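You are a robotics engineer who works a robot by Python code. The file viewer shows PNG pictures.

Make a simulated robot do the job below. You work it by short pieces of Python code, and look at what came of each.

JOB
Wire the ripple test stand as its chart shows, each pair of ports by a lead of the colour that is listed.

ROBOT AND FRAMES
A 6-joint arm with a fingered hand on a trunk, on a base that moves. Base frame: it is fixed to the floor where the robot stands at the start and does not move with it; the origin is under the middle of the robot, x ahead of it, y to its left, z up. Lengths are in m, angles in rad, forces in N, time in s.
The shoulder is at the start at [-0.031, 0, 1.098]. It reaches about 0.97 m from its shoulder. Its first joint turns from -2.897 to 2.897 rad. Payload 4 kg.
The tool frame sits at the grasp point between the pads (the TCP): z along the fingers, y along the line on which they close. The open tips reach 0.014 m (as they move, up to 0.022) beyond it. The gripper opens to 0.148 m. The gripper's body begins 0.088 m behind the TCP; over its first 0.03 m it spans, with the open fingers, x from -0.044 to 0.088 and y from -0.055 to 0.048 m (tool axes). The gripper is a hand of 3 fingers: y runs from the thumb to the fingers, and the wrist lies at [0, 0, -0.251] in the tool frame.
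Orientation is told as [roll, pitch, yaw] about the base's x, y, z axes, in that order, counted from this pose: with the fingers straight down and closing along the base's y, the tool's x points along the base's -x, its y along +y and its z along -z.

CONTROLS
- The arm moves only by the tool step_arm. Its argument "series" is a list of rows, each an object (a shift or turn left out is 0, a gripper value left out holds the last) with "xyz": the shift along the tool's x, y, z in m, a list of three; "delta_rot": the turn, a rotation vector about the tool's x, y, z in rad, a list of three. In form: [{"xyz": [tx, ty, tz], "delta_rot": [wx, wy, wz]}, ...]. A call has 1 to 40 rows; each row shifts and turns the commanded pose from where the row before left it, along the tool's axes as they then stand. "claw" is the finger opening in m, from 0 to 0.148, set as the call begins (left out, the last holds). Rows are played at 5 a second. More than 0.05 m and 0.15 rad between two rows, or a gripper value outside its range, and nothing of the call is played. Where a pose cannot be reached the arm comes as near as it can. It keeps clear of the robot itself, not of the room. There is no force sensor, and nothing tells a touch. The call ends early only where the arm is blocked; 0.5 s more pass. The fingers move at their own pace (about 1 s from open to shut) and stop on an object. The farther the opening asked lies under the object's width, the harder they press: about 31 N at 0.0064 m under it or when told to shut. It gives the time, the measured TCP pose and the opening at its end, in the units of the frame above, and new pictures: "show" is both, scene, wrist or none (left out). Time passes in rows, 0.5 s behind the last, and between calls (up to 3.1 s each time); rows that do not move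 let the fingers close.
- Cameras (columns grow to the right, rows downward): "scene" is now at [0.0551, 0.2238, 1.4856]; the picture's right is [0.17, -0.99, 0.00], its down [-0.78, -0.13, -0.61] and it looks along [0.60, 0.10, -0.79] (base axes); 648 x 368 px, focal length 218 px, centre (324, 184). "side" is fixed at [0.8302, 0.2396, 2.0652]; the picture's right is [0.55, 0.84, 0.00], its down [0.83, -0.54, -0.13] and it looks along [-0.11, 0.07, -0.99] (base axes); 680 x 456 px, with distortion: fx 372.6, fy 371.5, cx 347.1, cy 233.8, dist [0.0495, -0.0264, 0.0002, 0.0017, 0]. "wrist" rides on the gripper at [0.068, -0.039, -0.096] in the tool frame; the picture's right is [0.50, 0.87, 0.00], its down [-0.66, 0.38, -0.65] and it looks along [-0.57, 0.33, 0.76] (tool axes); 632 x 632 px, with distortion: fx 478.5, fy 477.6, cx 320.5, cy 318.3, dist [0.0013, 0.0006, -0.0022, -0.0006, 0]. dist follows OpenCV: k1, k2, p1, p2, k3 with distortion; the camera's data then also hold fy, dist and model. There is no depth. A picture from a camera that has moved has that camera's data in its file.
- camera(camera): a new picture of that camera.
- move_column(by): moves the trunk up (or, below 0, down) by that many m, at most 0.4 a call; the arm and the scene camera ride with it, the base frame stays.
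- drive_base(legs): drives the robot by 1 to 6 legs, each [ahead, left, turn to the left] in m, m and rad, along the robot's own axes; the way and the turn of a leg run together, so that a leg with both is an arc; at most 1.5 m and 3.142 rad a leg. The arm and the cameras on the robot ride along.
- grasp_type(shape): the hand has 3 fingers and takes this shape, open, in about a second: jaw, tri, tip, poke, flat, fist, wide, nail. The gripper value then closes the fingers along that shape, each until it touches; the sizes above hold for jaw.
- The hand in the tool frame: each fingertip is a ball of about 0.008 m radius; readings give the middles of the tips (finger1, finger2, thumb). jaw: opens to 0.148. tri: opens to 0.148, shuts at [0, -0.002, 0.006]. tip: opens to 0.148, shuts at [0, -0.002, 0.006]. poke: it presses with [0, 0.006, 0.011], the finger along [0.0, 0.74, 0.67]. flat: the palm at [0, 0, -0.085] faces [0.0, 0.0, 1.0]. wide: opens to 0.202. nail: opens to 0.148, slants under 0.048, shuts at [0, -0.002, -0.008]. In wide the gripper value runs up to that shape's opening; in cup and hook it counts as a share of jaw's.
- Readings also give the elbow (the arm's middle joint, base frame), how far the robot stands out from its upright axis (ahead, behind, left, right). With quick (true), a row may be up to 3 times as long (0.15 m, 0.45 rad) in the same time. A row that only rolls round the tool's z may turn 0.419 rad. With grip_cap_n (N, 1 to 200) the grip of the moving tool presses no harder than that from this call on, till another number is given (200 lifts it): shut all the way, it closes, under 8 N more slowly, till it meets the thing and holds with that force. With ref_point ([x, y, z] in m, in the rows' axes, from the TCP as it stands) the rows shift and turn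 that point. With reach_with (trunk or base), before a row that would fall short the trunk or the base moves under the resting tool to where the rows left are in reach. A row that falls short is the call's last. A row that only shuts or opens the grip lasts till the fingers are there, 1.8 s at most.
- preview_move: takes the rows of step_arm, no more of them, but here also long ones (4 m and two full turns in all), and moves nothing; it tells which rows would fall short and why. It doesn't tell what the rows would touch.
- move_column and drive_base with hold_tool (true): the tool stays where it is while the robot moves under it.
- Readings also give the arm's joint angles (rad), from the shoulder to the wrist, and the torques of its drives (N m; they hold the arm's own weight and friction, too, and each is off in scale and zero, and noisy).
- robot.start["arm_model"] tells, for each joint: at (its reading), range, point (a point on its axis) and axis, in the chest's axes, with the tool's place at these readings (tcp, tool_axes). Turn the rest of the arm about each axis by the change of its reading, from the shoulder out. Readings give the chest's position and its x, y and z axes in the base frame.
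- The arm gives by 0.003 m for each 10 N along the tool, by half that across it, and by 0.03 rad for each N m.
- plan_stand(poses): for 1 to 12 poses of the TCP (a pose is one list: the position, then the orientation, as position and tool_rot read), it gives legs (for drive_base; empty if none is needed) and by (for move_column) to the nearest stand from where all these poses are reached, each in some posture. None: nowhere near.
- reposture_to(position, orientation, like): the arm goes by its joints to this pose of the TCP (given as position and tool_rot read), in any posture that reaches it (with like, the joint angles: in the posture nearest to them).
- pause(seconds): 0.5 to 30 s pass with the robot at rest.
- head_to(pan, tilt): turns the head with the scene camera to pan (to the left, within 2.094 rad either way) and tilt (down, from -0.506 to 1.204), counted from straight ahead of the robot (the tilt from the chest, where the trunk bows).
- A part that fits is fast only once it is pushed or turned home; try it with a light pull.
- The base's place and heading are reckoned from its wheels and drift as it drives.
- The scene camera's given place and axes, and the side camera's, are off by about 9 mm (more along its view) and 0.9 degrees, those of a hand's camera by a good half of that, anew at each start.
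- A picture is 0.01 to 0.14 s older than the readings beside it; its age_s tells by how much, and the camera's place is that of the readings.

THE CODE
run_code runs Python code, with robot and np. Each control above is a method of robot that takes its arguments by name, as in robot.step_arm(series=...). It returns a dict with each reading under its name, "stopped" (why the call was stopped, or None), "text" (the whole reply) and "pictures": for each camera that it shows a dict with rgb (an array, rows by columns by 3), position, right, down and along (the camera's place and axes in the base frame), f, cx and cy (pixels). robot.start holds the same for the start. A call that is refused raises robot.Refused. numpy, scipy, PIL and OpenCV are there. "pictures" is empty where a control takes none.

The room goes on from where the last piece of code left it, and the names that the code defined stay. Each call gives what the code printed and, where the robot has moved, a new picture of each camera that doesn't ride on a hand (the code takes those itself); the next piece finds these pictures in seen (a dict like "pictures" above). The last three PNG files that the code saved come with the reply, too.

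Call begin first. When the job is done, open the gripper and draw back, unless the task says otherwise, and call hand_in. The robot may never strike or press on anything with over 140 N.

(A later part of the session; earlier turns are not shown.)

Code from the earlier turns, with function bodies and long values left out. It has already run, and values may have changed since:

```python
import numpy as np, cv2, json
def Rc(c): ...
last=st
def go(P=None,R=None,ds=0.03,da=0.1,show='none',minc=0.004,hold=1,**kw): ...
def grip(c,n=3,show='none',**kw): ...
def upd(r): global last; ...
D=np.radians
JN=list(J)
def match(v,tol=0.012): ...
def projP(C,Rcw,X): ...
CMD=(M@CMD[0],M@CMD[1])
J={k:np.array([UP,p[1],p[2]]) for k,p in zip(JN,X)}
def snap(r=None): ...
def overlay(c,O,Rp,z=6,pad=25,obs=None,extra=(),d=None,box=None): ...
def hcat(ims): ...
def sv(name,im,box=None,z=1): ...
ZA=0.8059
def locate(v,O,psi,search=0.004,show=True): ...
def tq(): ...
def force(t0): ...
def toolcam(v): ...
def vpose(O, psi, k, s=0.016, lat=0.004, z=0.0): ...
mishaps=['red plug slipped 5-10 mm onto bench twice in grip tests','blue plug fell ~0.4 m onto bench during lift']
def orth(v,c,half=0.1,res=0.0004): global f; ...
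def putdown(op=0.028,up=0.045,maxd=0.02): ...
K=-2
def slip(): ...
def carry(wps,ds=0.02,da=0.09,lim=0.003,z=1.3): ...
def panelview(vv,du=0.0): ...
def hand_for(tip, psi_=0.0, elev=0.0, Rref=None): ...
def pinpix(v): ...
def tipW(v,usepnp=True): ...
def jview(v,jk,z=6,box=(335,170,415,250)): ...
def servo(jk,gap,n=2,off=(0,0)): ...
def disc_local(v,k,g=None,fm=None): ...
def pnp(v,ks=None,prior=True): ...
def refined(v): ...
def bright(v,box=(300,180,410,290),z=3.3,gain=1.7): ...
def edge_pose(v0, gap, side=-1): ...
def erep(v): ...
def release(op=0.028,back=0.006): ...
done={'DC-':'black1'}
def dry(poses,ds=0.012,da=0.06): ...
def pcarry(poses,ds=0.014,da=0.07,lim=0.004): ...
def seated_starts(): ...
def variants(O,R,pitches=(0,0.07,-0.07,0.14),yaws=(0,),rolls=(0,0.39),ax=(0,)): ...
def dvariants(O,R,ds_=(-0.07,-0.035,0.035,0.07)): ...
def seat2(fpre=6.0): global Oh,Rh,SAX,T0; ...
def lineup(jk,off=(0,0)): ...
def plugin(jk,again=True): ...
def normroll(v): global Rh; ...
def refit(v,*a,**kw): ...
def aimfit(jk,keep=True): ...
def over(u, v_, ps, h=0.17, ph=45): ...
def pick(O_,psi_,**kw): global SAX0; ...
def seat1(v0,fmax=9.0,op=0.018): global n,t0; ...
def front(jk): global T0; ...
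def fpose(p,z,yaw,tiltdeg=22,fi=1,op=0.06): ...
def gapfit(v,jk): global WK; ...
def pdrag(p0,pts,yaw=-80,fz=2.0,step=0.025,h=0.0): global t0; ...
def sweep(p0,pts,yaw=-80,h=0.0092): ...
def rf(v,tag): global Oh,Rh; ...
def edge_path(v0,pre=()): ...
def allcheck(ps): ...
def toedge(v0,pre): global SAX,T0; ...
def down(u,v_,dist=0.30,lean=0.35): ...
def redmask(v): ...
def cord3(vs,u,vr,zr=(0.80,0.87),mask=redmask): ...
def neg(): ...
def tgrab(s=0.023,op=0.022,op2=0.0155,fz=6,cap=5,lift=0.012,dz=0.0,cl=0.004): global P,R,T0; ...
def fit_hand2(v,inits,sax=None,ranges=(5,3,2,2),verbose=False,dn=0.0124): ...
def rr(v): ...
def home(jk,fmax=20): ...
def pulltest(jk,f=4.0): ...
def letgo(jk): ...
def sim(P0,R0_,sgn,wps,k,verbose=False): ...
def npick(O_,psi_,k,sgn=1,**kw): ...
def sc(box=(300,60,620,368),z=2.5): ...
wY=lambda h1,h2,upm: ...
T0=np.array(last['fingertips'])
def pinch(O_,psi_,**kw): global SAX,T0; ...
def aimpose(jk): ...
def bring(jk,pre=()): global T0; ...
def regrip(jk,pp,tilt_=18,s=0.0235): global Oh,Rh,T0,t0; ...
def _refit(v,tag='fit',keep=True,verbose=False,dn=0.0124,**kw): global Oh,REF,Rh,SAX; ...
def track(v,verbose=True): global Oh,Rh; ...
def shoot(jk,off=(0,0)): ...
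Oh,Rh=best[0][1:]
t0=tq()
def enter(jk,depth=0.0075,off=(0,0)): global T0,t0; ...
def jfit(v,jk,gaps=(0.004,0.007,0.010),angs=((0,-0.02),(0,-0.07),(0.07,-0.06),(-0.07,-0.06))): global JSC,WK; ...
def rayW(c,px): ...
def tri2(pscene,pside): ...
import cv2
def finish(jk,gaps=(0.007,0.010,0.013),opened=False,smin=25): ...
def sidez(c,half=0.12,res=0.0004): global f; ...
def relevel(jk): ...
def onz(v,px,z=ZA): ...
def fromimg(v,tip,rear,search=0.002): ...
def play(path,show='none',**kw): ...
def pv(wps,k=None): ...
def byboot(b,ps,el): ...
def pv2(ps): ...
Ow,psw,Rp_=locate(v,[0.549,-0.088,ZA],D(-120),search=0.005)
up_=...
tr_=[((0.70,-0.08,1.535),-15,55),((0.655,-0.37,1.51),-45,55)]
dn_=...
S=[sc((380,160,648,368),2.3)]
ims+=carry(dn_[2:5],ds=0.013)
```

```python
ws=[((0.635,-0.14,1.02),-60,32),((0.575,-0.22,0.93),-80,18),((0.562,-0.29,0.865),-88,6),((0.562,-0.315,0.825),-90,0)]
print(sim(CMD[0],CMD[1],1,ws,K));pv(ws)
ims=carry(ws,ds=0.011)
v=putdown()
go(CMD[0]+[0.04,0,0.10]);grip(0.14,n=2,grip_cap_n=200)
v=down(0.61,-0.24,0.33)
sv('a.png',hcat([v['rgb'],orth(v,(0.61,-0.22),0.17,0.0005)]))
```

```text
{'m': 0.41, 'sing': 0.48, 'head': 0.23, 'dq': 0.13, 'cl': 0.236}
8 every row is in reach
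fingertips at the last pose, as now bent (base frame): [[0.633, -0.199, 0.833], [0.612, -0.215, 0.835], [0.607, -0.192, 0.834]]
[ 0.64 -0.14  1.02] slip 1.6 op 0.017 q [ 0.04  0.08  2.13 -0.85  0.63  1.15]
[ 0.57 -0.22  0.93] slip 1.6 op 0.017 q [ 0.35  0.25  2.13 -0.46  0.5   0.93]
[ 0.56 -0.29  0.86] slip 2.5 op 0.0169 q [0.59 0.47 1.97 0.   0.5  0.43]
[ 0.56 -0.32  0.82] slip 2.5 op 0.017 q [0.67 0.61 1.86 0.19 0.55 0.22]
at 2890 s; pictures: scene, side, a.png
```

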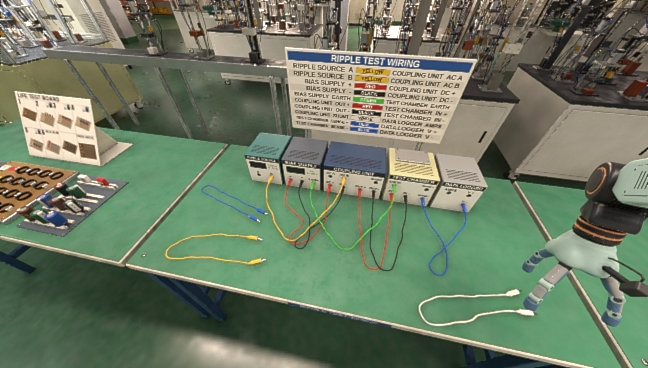

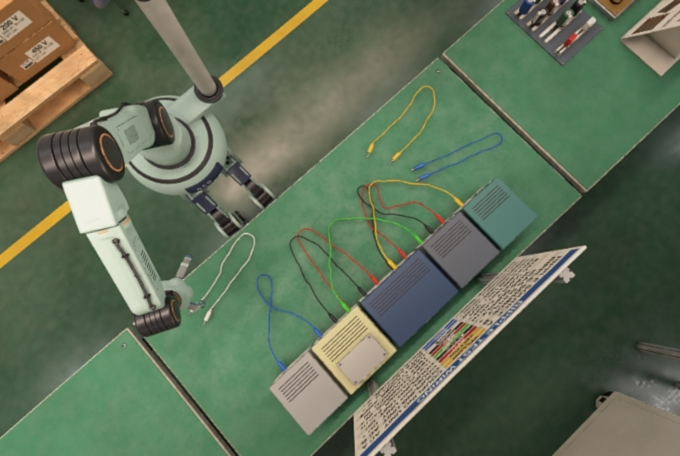

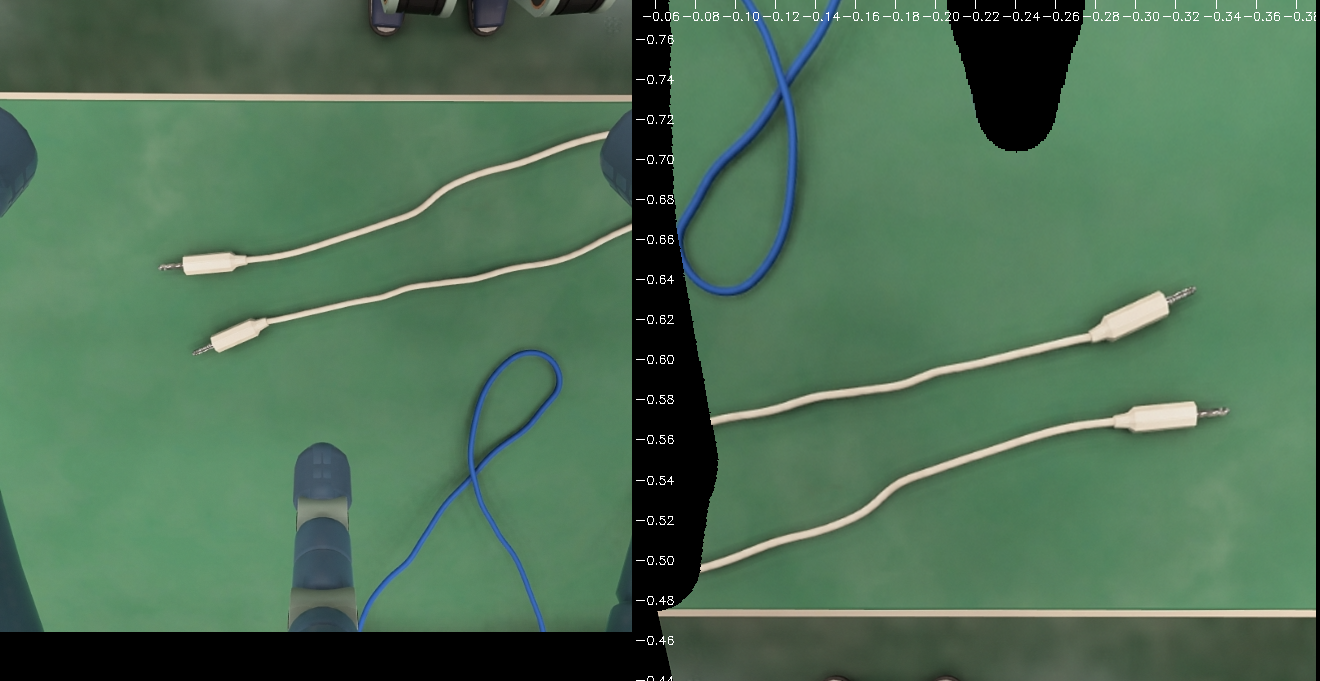

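```python
Ow,psw,Rp_=locate(v,[0.628,-0.313,ZA],D(-64),search=0.002)
Ow2,psw2,Rp_=locate(v,[0.573,-0.329,ZA],D(-85),search=0.002)
v,ims=pinch(Ow,psw,search=0.002)
sv('a.png',hcat(ims))
pre=[([0.665,-0.325,0.85],-62),([0.765,-0.27,0.88],-45),([0.845,-0.13,0.92],-18),([0.85,0.02,0.94],3),([0.83,0.127,0.925],5)]
v,i=bring('SH',pre)
i2=relevel('SH')
sv('a.png',hcat(ims+[i2]));sv('b.png',sidez((0.62,-0.12),0.25,0.0007))
```

```text
plug [ 0.6288 -0.3132  0.8058] psi -65.3 roll 12.0 n 57 cost 13
plug [ 0.5735 -0.3285  0.8058] psi -84.4 roll 8.0 n 57 cost 10
plug [ 0.6288 -0.3137  0.8063] psi -65.1 roll -0.0 n 54 cost 7
down op 0.0161 err [ 1.2 -0.  -0.7] tq [-0.04, -12.47, 0.73, 0.47, -0.03, 1.42, -0.21] [[-9.6, 0.3, 20.6], [-23.0, -13.0, 3.5], [-23.5, 13.1, 2.3]]
shut op 0.0141 err [ 1.7  0.5 -2.8] tq [2.22, -12.41, 1.11, 1.36, 0.48, 1.18, -0.2] [[-16.6, 1.7, 13.1], [-22.3, -12.4, 3.4], [-23.2, 11.5, 2.2]]
r [ 7.1 14.7 11.2]
held op 0.0144 tip [14.   5.4 39. ] x [ -3.1   1.4   0.8 -21.5   1.1   4. ] world psi,elev [-61.1  -1.1] n 28 c 12.0 tips [[-15.3, -5.6, 15.2], [-22.4, -11.9, -2.2], [-21.6, 10.8, 5.6]]
SAX0 -19.8
r [ 9.7 13.4 13.4]
{'ok': True, 'margin': 0.362, 'dq': 0.035, 'q': array([-0.36,  0.58,  2.1 ,  0.6 , -0.73,  0.78]), 'sing': 0.54, 'table': 0.0184, 'box': 0.0919, 'chart': 0.2817}
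[ 0.646 -0.289  0.859] r [ 9.7 13.4 13.4] 0.0145
[ 0.737 -0.241  0.889] r [ 9.7 13.4 13.4] 0.0145
[ 0.806 -0.117  0.929] r [ 9.7 13.8 13.4] 0.0131
[0.809 0.018 0.949] r [ 9.6 14.1 12. ] 0.0122
[0.789 0.124 0.934] r [ 9.6 13.4 12. ] 0.0122
[0.776 0.127 0.896] r [ 8.6 13.4 12. ] 0.0117
fit score 26.6 alt [] tip [11.6  6.4 42.3] tilt 33.7 world [-1.9 -0.3] tips [[-16.0, -5.5, 16.2], [-23.8, -12.0, 0.3], [-21.6, 9.3, 7.9]]
fit score 28.4 alt [] tip [13.2  5.5 41.6] tilt 33.7 world [ 2.1 -0.4] tips [[-16.5, -5.7, 15.1], [-22.5, -11.3, -0.9], [-21.9, 9.1, 8.4]]
at 2932 s; pictures: scene, side, a.png, b.png
```

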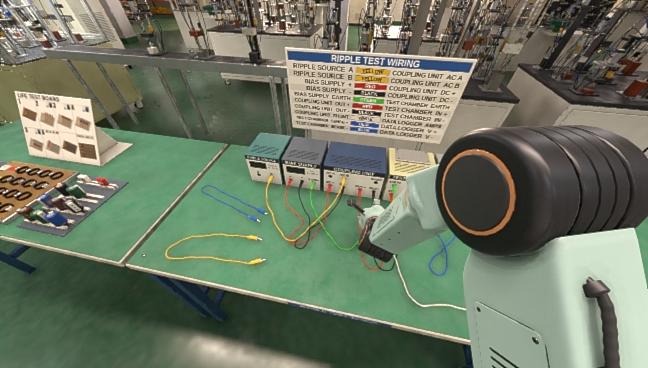

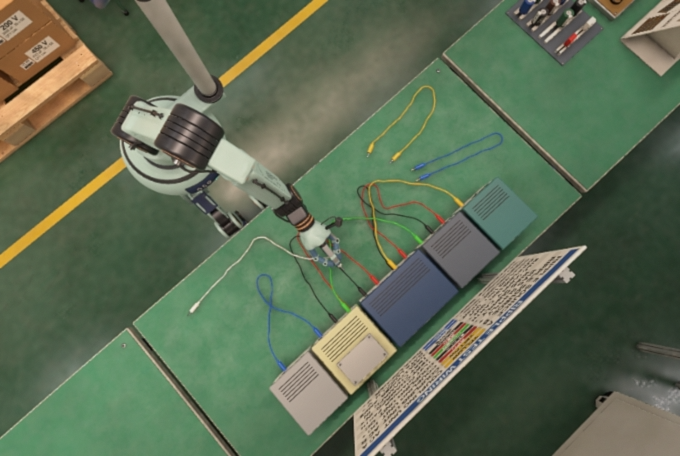

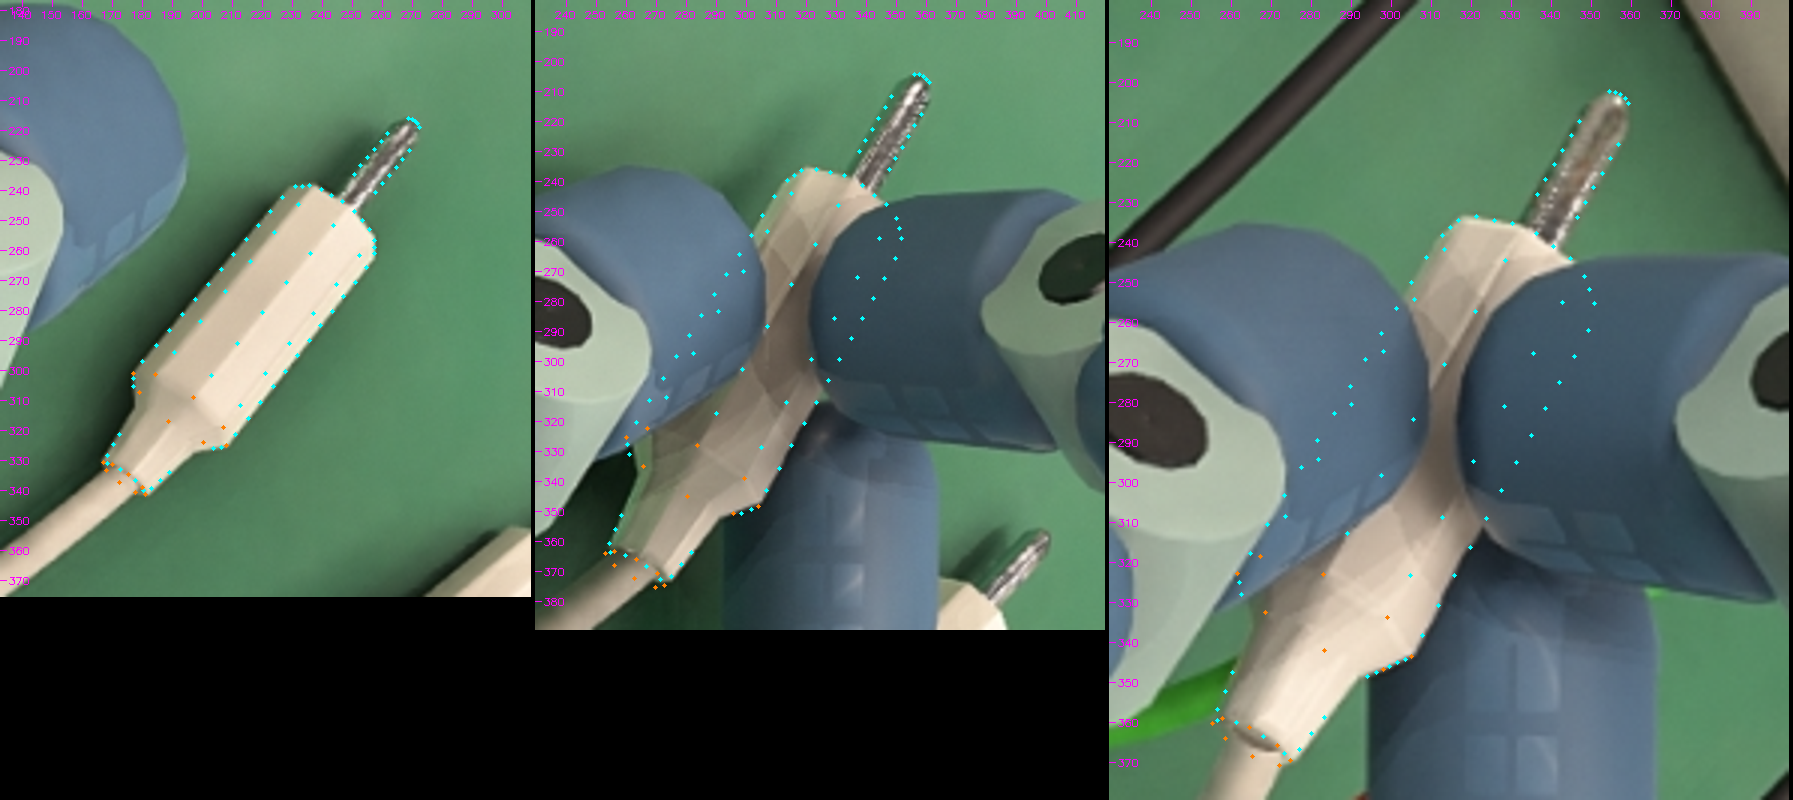

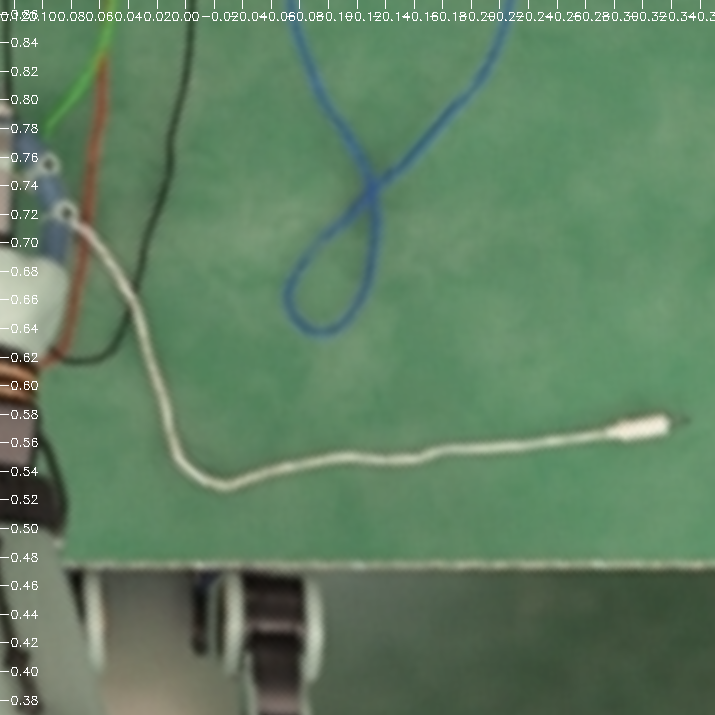

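```python
i2=relevel('SH')
jk='SH';print(allcheck([hand_for(J[jk]+[0.008,0,0])]))
v=snap(go(*hand_for(J[jk]+[-0.011,0,0]),ds=0.010,da=0.05,minc=-0.004,show='wrist'));i0=overlay(toolcam(v),Oh,Rh,z=4,box=(230,180,400,380));i1=track(v);print(rr(v))
sv('a.png',hcat([i2,i0,i1]))
```

```text
fit score 26.6 alt [] tip [13.2  5.5 41.7] tilt 33.8 world [ 0.1 -0. ] tips [[-17.6, -5.2, 14.7], [-22.6, -11.3, -0.7], [-21.9, 9.3, 8.4]]
{'ok': True, 'margin': 0.495, 'dq': 0.043, 'q': array([-0.3 ,  0.71,  1.72,  0.73, -0.51,  0.56]), 'sing': 0.51, 'table': 0.0817, 'box': 0.0139, 'chart': 0.2039}
track [-0.3  0.3  0.3]
[ 7.4 13.4 11.9]
at 2935 s; pictures: scene, side, a.png
```

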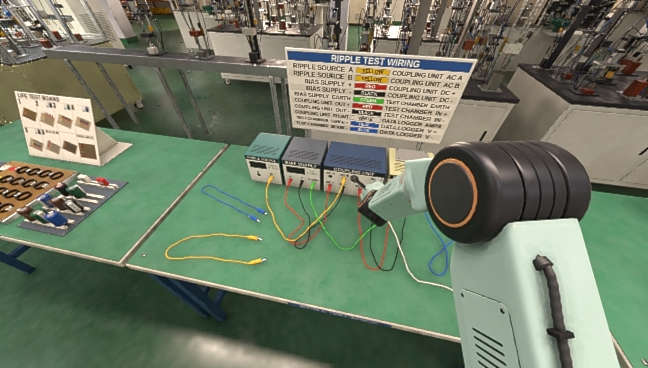

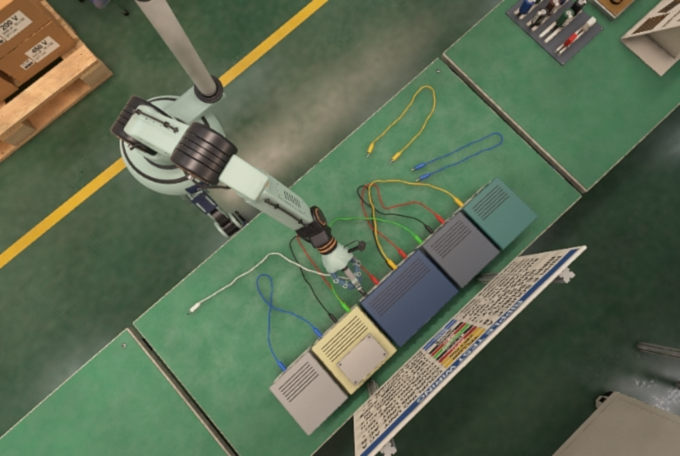

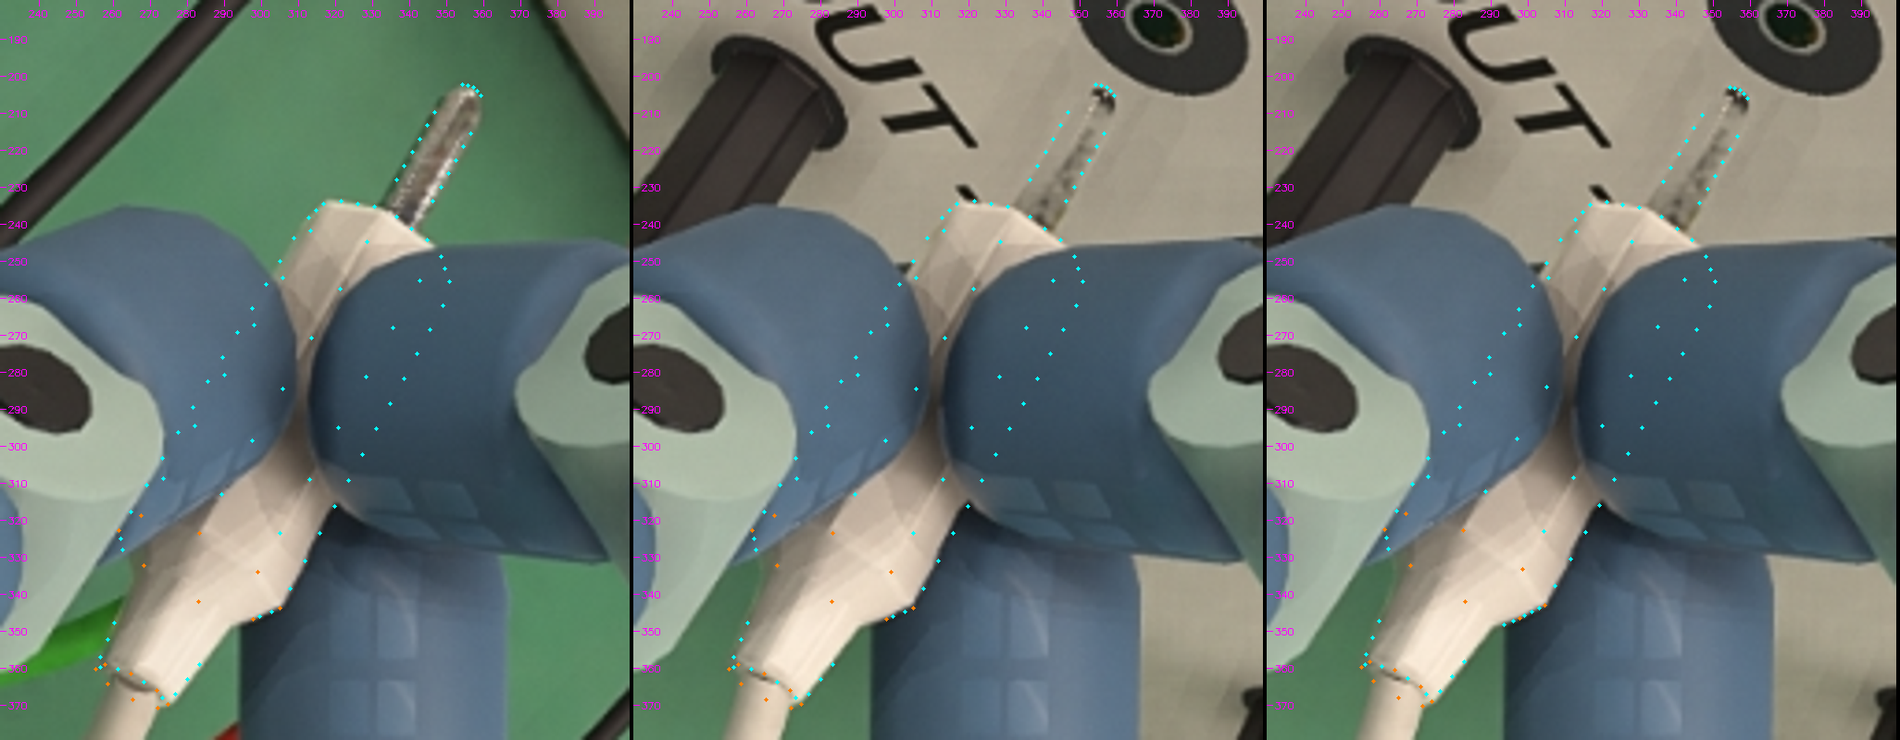

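```python
ok,im=enter('SH');print(ok);v=snap();sv('b.png',hcat(im));sv('c.png',overlay(toolcam(v),Oh,Rh,z=4,box=(230,180,400,380)))
```

```text
[[-8.7, 0.4, -0.2, 1.5, 0.0], [-7.5, -0.3, -0.3, 0.6, 0.0], [-6.4, -0.1, -0.3, -0.4, 0.0], [-5.2, 0.1, -0.5, 0.2, 0.0], [-3.1, 0.5, -0.7, -1.1, 0.0], [-2.3, 0.7, 0.3, 0.1, -0.2], [-2.3, 0.6, 0.3, -0.6, -0.2], [-3.0, -0.5, 0.3, -0.6, -0.2], [-1.6, -0.3, 0.3, 0.7, -0.3], [-1.5, -0.2, 0.3, 0.1, -0.3], [0.2, 0.2, -0.9, -0.2, -0.6], [0.5, -0.4, -0.9, 1.5, -0.9], [1.9, 0.0, 0.7, 2.2, 0.4], [3.4, -0.5, 0.0, 3.8, 1.1], [5.0, -0.8, 0.5, 4.7, 1.3], [8.5, -0.5, -0.5, 1.1, 3.3]]
True
at 2943 s; pictures: scene, side, b.png, c.png
```

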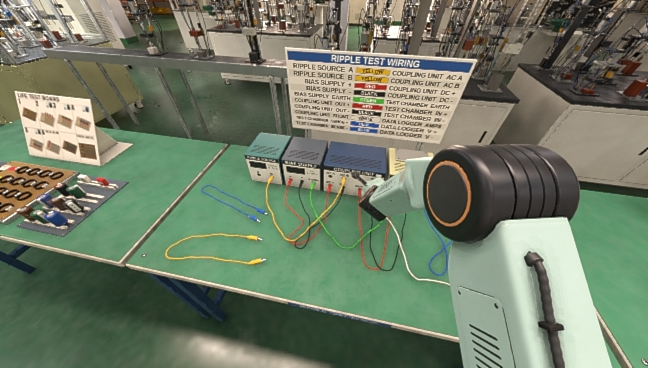

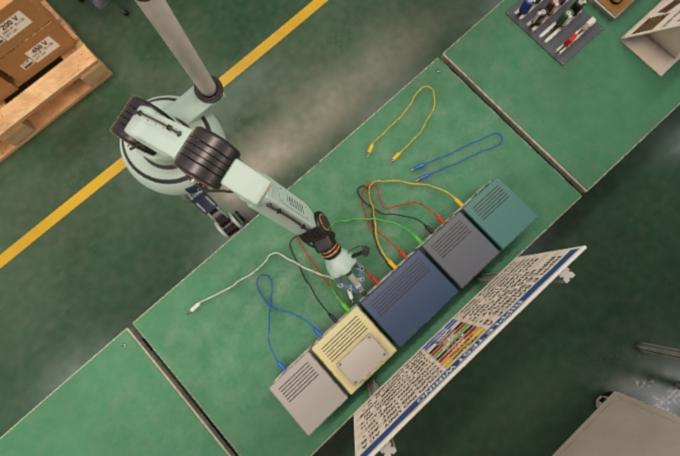

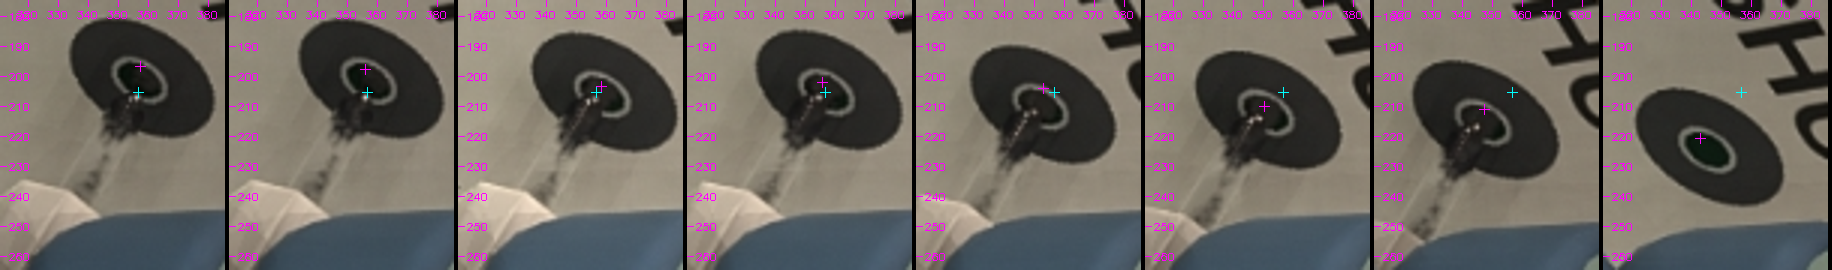

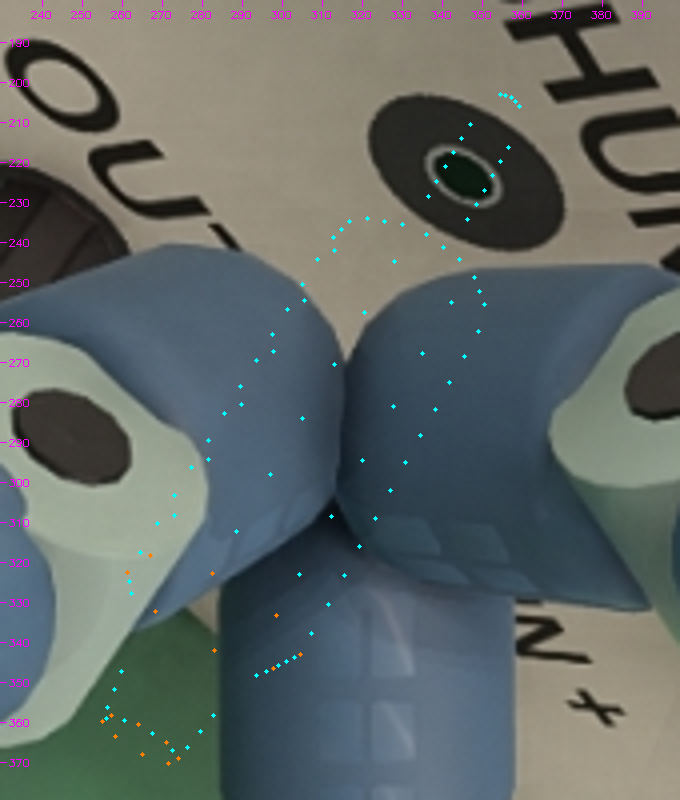

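```python
mishaps.append('white plug caught on the rim of SHUNT, was pushed out of the pinch and fell ~9 cm onto the bench (second time)')
v=snap();m_=match(v,0.024);print({k:np.round(x[:2],1) for k,x in m_.items()})
c=refined(v);print('proj',projP(c['position'],Rc(c),np.array([J['SH']])), 'raw',projP(v['position'],Rc(v),np.array([J['SH']])))
go(CMD[0]+[-0.03,0,0.03],ds=0.012,minc=-0.004);go([0.74,0.10,1.03]);grip(0.14,n=2,grip_cap_n=200)
v=down(0.80,0.07,0.30,lean=0.45)
v2=down(0.62,-0.20,0.33)
sv('a.png',hcat([v['rgb'],orth([v2,v],(0.72,-0.09),0.27,0.0006)]))
```

```text
{'OUT+': array([104.5,  37.4]), 'SH': array([346.6, 223. ])}
proj [[346.1317 223.7065]] raw [[343.2949 220.455 ]]
at 2955 s; pictures: scene, side, a.png
```

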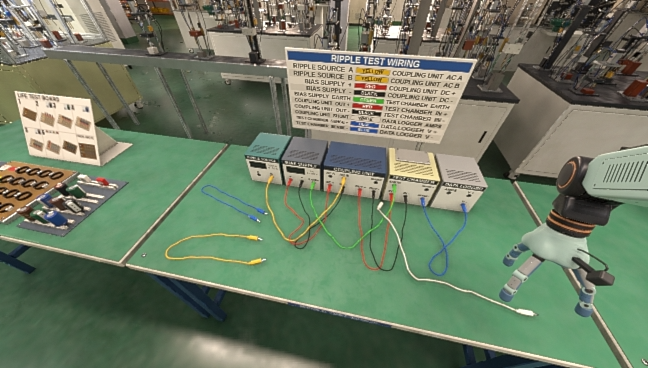

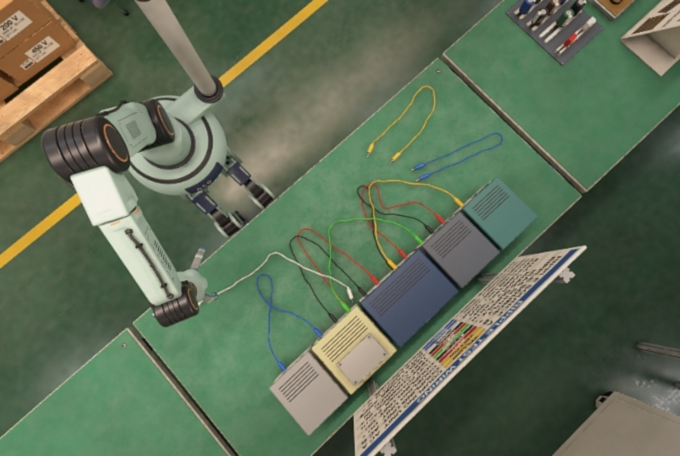

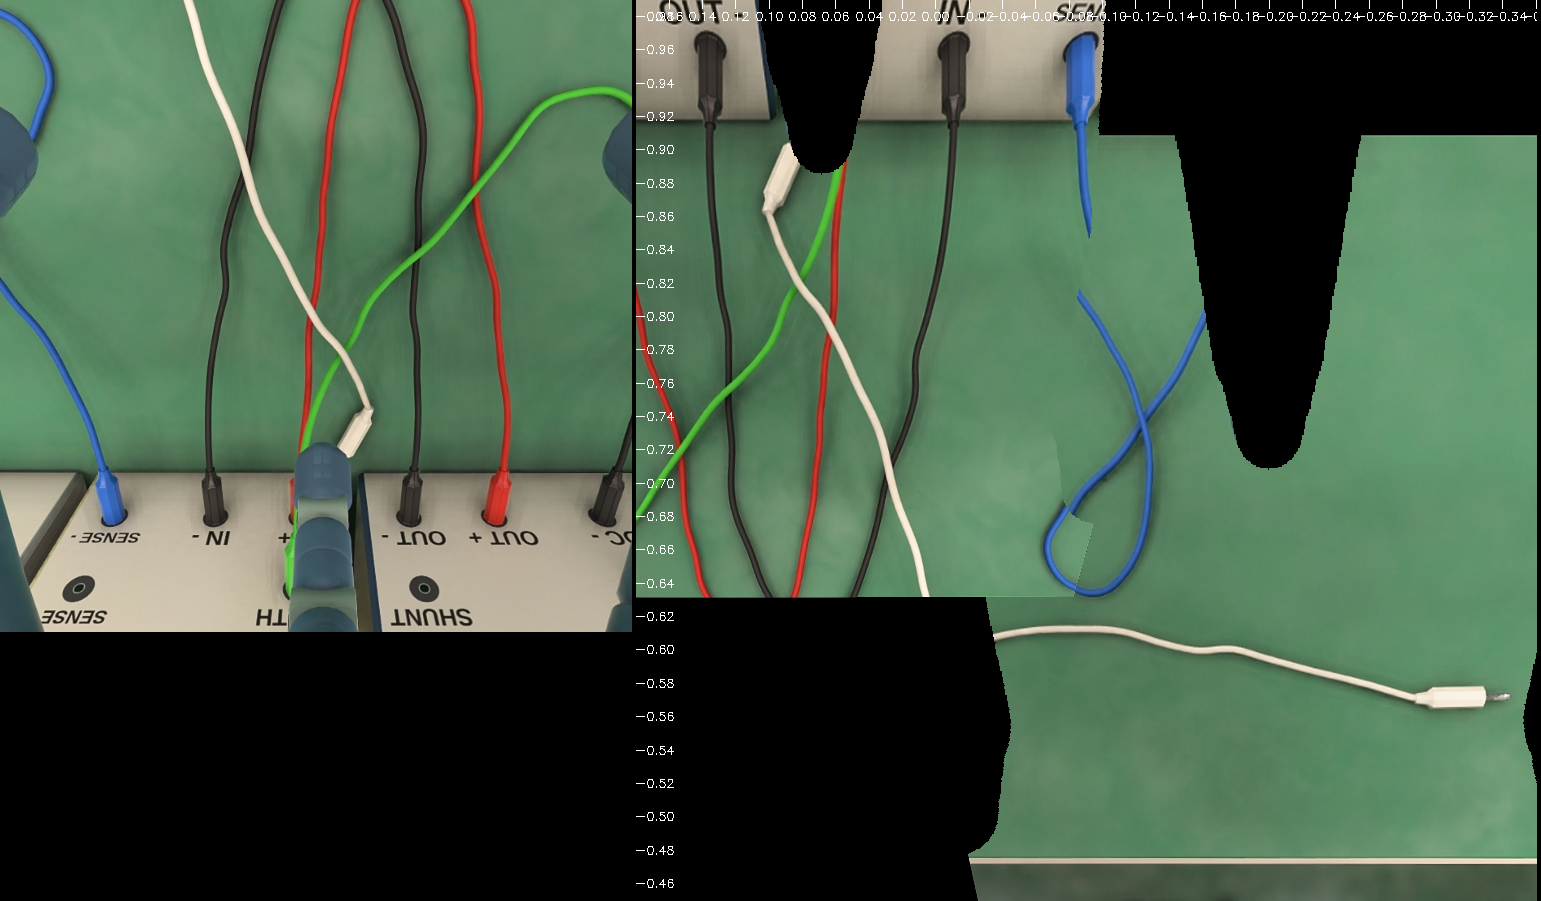

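```python
def plugshift(a,b,box=(255,322,300,368),R_=9):
    g=lambda x:cv2.GaussianBlur(x.astype(np.float32),(0,0),0.7)
    A=g(a['rgb'])[box[1]:box[3],box[0]:box[2]];B=g(b['rgb'])[box[1]-R_:box[3]+R_,box[0]-R_:box[2]+R_]
    m=cv2.matchTemplate(B,A,cv2.TM_CCOEFF_NORMED);y,x=np.unravel_index(m.argmax(),m.shape);s=np.array([x,y],float)-R_
    if 0<x<2*R_ and 0<y<2*R_:
        s+=[0.5*(m[y,x-1]-m[y,x+1])/(m[y,x-1]-2*m[y,x]+m[y,x+1]),0.5*(m[y-1,x]-m[y+1,x])/(m[y-1,x]-2*m[y,x]+m[y+1,x])]
    return s
_pnp0=pnp
def pnp(v,ks=None,prior=True): return _pnp0(v,ks or [k for k in JN if k not in done],prior)
def enter(jk,depth=0.0075,off=(0,0)):
    global t0,T0,VS
    ims=[];v=snap();vref=v;r0=rr(v)[1:].mean();p_=pinpix(v).astype(int);log=[];res=False;tb=[tq()];t0=tb[0];off=np.array(off)*1e-3;VS=[v]
    c=toolcam(v);uv=projP(c['position'],Rc(c),np.array([Oh-Rh[:,0]*0.03,Oh-Rh[:,0]*0.031]));ax=uv[1]-uv[0];ax=ax/(ax@ax)
    d=tipW(v)[0]-J[jk];nh=0
    for i in range(34):
        e=d[1:]-off;g=0.6 if i<2 else 0.4 if d[0]<0.0008 else 0.2
        fw=0.0015 if (d[0]<-0.0035 or d[0]>0.003) else 0.001
        if -0.003<d[0]<-0.0004 and np.linalg.norm(e)>0.0006 and nh<5: fw=0.0;nh+=1
        v=snap(play([(CMD[0]+[fw,*(-g*e)]-np.array([0,0,0.0003*(d[0]>0.003)]),CMD[1])],show='wrist'));VS.append(v)
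        d=tipW(v)[0]-J[jk]
        if d[0]<-0.0013: tb.append(tq());t0=np.mean(tb[-4:],0);vref=v;r0=rr(v)[1:].mean()
        F=force(t0);dr=r0-rr(v)[1:].mean();back=float(plugshift(vref,v)@ax)
        log.append((d*1e3).round(1).tolist()+[round(float(-F[0]),1),round(float(dr),1),round(back,1)]);ims.append(jview(v,jk,3,(p_[0]-45,p_[1]-30,p_[0]+30,p_[1]+60)))
        true=d[0]-max(back,0)*1e-3
        if true<0.0038 and (back>0.8 or -F[0]>3.6 or dr>1.3): print('JAM');break
        if d[0]>depth or (true>0.0052 and (F[0]<-5 or dr>1.5 or back>1.5)): res=True;break
        if -F[0]>6 or dr>2.0 or back>1.8: break
    print(log);return res,ims[-8:]
Ow,psw,Rp_=locate(v2,[0.571,-0.328,ZA],D(-88),search=0.003)
up_=[((0.585,-0.28,0.89),-85,10),((0.62,-0.17,1.02),-60,30),((0.68,-0.03,1.15),-25,45),((0.77,0.07,1.28),0,55),((0.80,0.11,1.39),10,55),((0.80,0.12,1.44),10,55),((0.79,0.12,1.49),10,55),((0.755,0.12,1.535),10,55)]
P0,R0_=vpose(Ow,psw,-1,z=0.02);r_=sim(P0,R0_,1,up_,-1);print(r_);assert r_['m']>0.1
ims=npick(Ow,psw,-1,search=0.002)
sv('a.png',hcat(ims));print(rr(snap()),last['opening'])
```

```text
plug [ 0.5723 -0.3273  0.8058] psi -88.9 roll 8.0 n 57 cost 12
{'m': 0.39, 'sing': 0.42, 'head': 0.21, 'dq': 0.14, 'cl': 0.274}
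plug [ 0.5724 -0.3273  0.8062] psi -88.9 roll -0.0 n 55 cost 7
down op 0.0247 err [ 2.6  0.6 -0.6] tq [1.73, -17.75, 0.88, -3.93, 0.03, -0.05, -0.14] [[-16.0, 18.8, 2.5], [1.5, -11.3, 1.3], [-33.4, -11.9, 1.9]]
shut op 0.0156 err [ 2.6  1.3 -1.2] tq [1.81, -19.63, 0.77, -4.15, -0.01, 0.1, -0.16] [[-16.7, 15.7, 2.2], [-6.4, -8.0, 1.4], [-28.4, -7.5, 2.9]]
up op 0.0155 err [ 1.6  0.9 18.6] tq [2.0, -19.29, 0.89, -4.97, -0.1, 0.11, -0.12] [[-16.4, 14.7, 22.0], [-6.1, -9.1, 21.2], [-28.1, -8.5, 22.7]]
[17.  11.9 13.7] 0.0155
at 2975 s; pictures: scene, side, a.png
```

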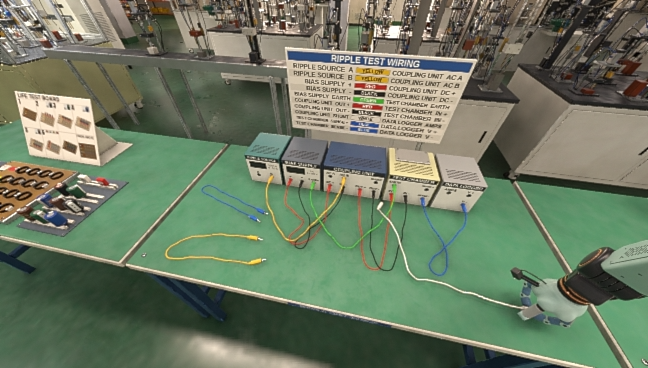

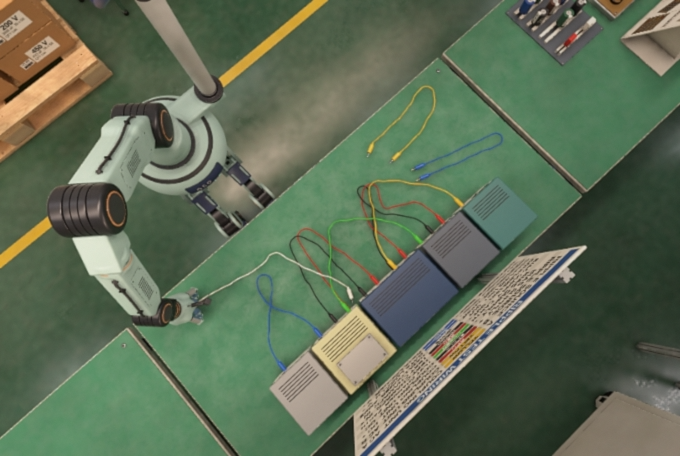

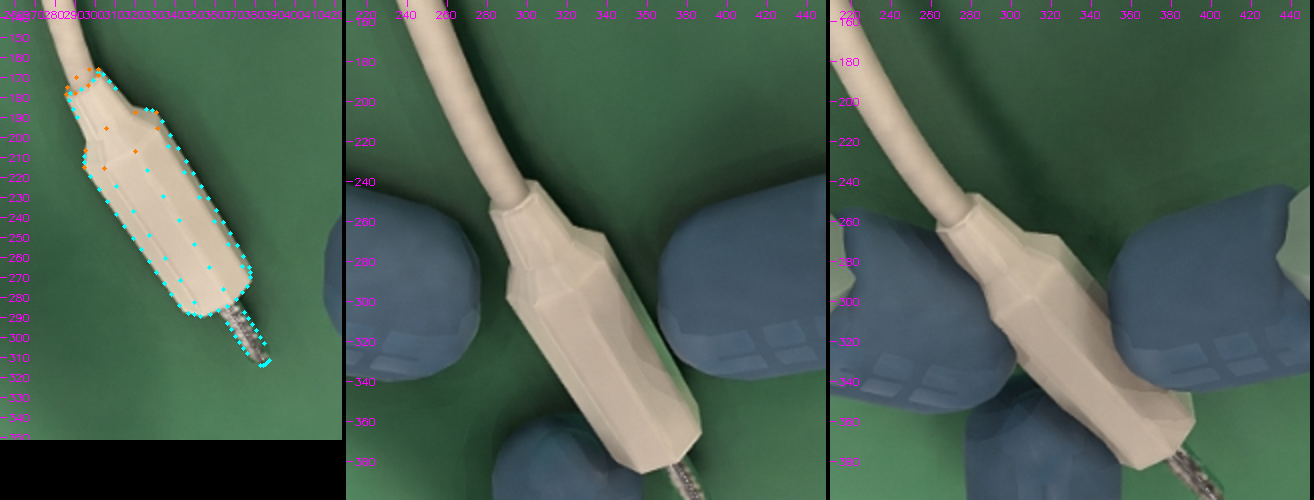

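```python
S=[]
ims=carry(up_[:4],ds=0.013,da=0.07);S.append(sc((320,150,480,300),3.5))
if slip()<0.003: ims+=carry(up_[4:7],ds=0.007,da=0.07);S.append(sc((320,150,480,300),3.5))
if slip()<0.003: ims+=carry([((0.76,0.11,1.535),10,55),((0.76,-0.03,1.535),0,55)],ds=0.008,da=0.07);upd(robot.pause(seconds=2));S.append(sc((320,150,480,300),3.5))
sv('b.png',hcat(S))
```

```text
[ 0.58 -0.28  0.89] slip 1.2 op 0.0155 q [ 0.52  0.43  1.96 -0.13  0.53  0.56]
[ 0.62 -0.17  1.02] slip 1.7 op 0.0155 q [ 0.14  0.06  2.15 -0.75  0.58  0.99]
[ 0.68 -0.03  1.15] slip 2.4 op 0.0155 q [-0.18 -0.17  2.12 -0.95  0.55  0.79]
[0.77 0.07 1.28] slip 2.4 op 0.0155 q [-0.24 -0.11  1.78 -0.54  0.42  0.08]
[0.8  0.11 1.39] slip 2.4 op 0.0155 q [-0.24 -0.01  1.34 -0.11  0.7  -0.44]
[0.8  0.12 1.44] slip 2.4 op 0.0155 q [-0.27  0.04  1.13 -0.13  0.87 -0.42]
[0.79 0.12 1.49] slip 2.4 op 0.0155 q [-0.28  0.09  0.9  -0.13  1.05 -0.43]
[0.76 0.11 1.54] slip 2.4 op 0.0155 q [-0.28  0.09  0.73 -0.12  1.21 -0.45]
[ 0.76 -0.03  1.54] slip 2.4 op 0.0155 q [ 0.07  0.05  0.78  0.07  1.21 -0.58]
at 3004 s; pictures: scene, side, b.png
```

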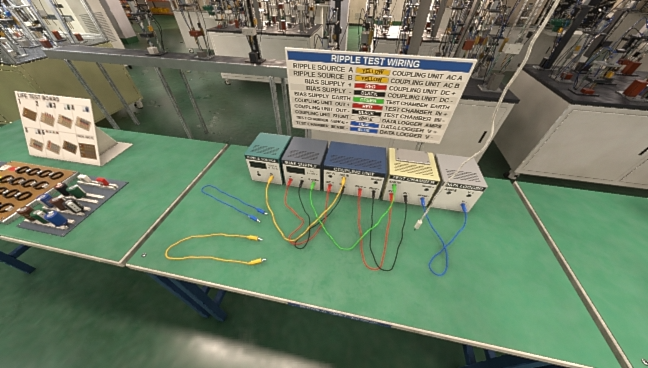

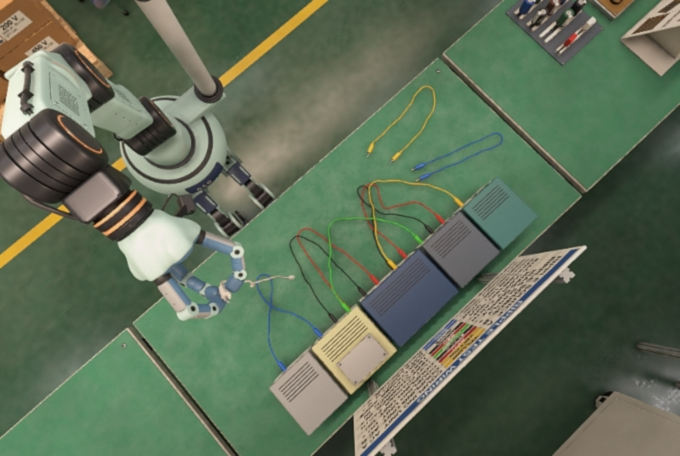

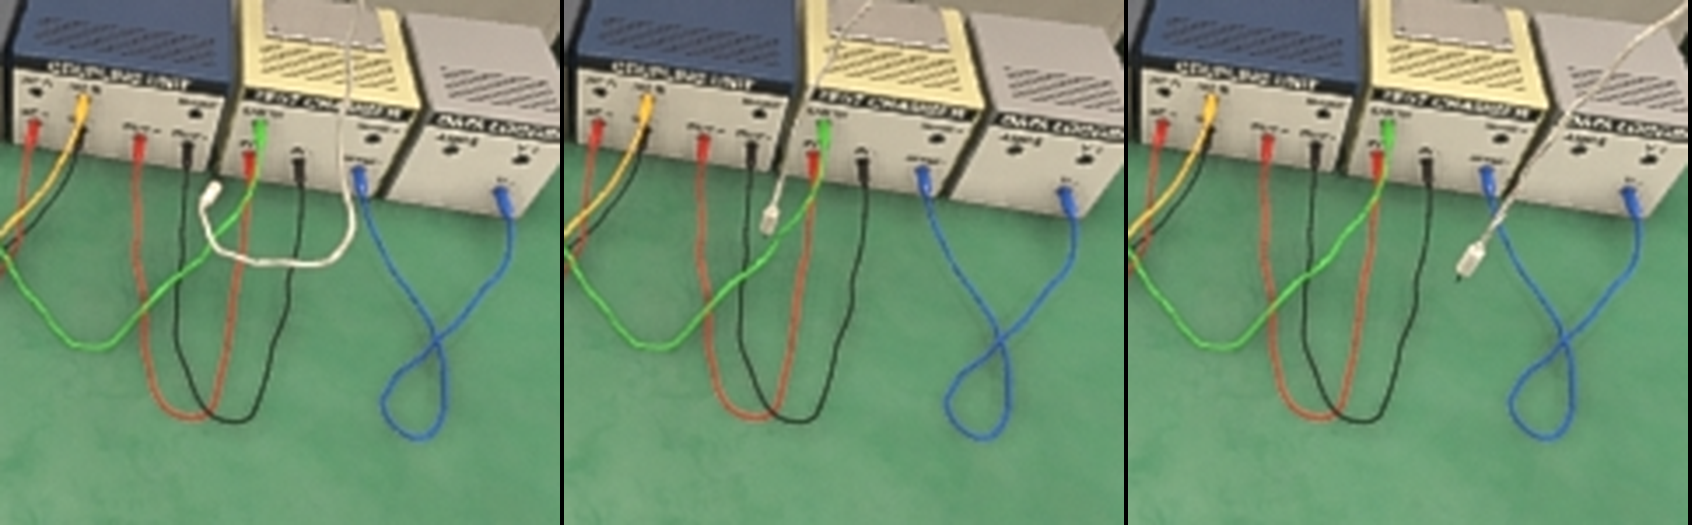

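```python
h_=tri2((418,226),(291,277));print(h_,h_-CMD[0])
dn_=[((0.812,-0.055,1.485),0,55),((0.812,-0.055,1.46),0,55),((0.72,-0.055,1.39),-5,55),((0.645,-0.07,1.30),-20,55),((0.63,-0.19,1.17),-50,48),((0.615,-0.31,1.02),-75,32),((0.605,-0.39,0.90),-88,12),((0.605,-0.425,0.825),-90,0)]
r_=sim(CMD[0],CMD[1],1,dn_,K);print(r_);pv(dn_);assert r_ and r_['m']>0.08
S=[]
ims=carry(dn_[:3],ds=0.009);S.append(sc((360,180,560,340),3))
ims+=carry(dn_[3:5],ds=0.011);S.append(sc((360,180,560,340),3))
sv('b.png',hcat(S))
```

```text
[ 0.7228 -0.0077  0.8858] [-0.0372  0.0223 -0.6492]
{'m': 0.42, 'sing': 0.56, 'head': 0.23, 'dq': 0.23, 'cl': 0.258}
22 every row is in reach
fingertips at the last pose, as now bent (base frame): [[0.696, -0.297, 0.833], [0.674, -0.31, 0.834], [0.67, -0.29, 0.834]]
[ 0.81 -0.06  1.48] slip 2.4 op 0.0155 q [ 0.13  0.12  0.85  0.14  1.06 -0.65]
[ 0.81 -0.06  1.46] slip 2.4 op 0.0155 q [ 0.13  0.07  1.01  0.14  0.96 -0.66]
[ 0.72 -0.06  1.39] slip 2.4 op 0.0155 q [ 0.1  -0.26  1.61  0.02  0.68 -0.53]
[ 0.64 -0.07  1.3 ] slip 2.4 op 0.0155 q [-0.05 -0.44  2.03 -0.65  0.58  0.28]
[ 0.63 -0.19  1.17] slip 2.4 op 0.0155 q [ 0.12 -0.21  2.14 -0.99  0.64  0.94]
at 3020 s; pictures: scene, side, b.png
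```

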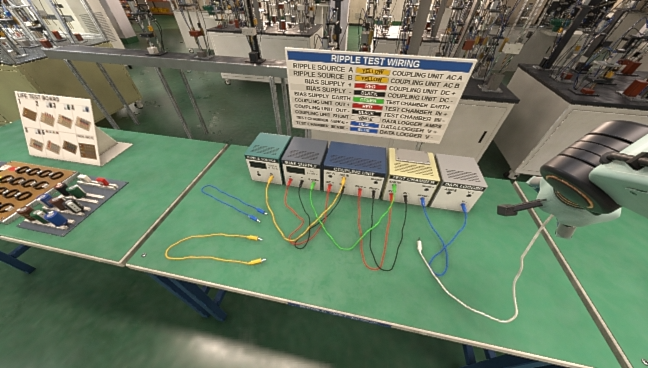

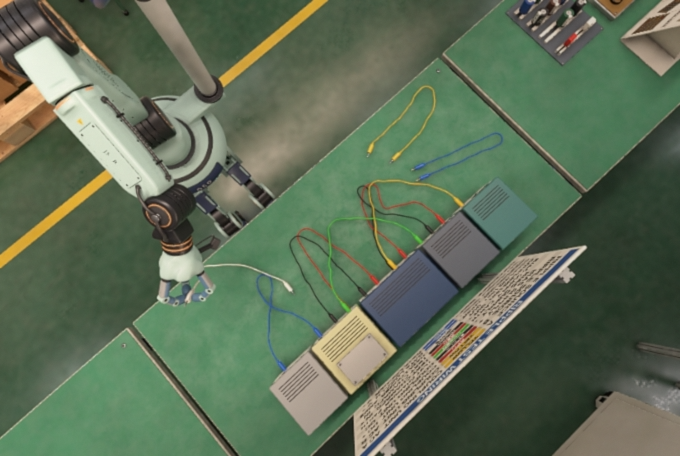

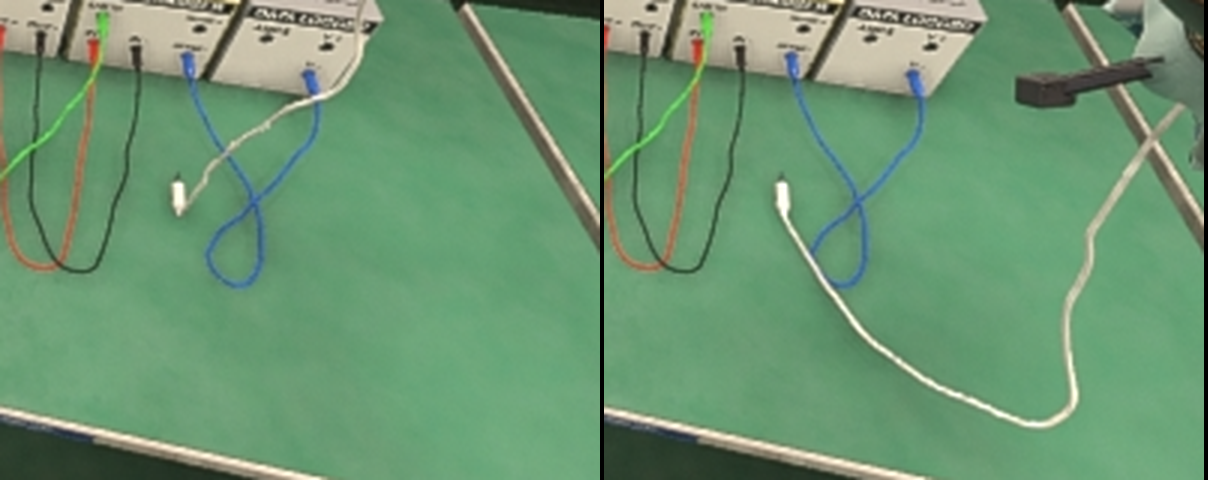

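```python
ws=[((0.66,-0.31,1.04),-60,34),((0.69,-0.385,0.91),-60,14),((0.70,-0.415,0.825),-60,0)]
print(sim(CMD[0],CMD[1],1,ws,K));pv(ws)
ims=carry(ws,ds=0.011)
v=putdown()
Ow2,psw2,Rp_=locate(v,[0.707,-0.428,ZA],D(-60),search=0.005);i_=overlay(v,Ow2,Rp_,z=3,pad=30)
go(CMD[0]+[-0.02,0.05,0.10]);grip(0.14,n=2,grip_cap_n=200)
v=down(0.73,-0.06,0.28)
Ow,psw,Rp_=locate(v,[0.745,-0.05,ZA],D(-8),search=0.008)
sv('a.png',hcat([i_,v['rgb'],overlay(v,Ow,Rp_,z=3,pad=30)]));sv('b.png',sidez((0.68,-0.22),0.27,0.0007))
```

```text
{'m': 0.42, 'sing': 0.47, 'head': 0.23, 'dq': 0.14, 'cl': 0.208}
10 every row is in reach
fingertips at the last pose, as now bent (base frame): [[0.782, -0.263, 0.833], [0.77, -0.285, 0.834], [0.756, -0.27, 0.834]]
[ 0.66 -0.31  1.04] slip 2.4 op 0.0155 q [ 0.43  0.2   1.93 -0.65  0.46  0.64]
[ 0.69 -0.38  0.91] slip 2.4 op 0.0155 q [ 0.6   0.64  1.48 -0.04  0.67 -0.04]
[ 0.7  -0.42  0.82] slip 2.4 op 0.0155 q [ 0.66  0.98  1.04  0.11  0.99 -0.19]
plug [ 0.7172 -0.4251  0.8064] psi -51.9 roll -0.0 n 46 cost 5
plug [ 0.745  -0.0444  0.8059] psi -2.8 roll 1.0 n 58 cost 7
at 3047 s; pictures: scene, side, a.png, b.png
```

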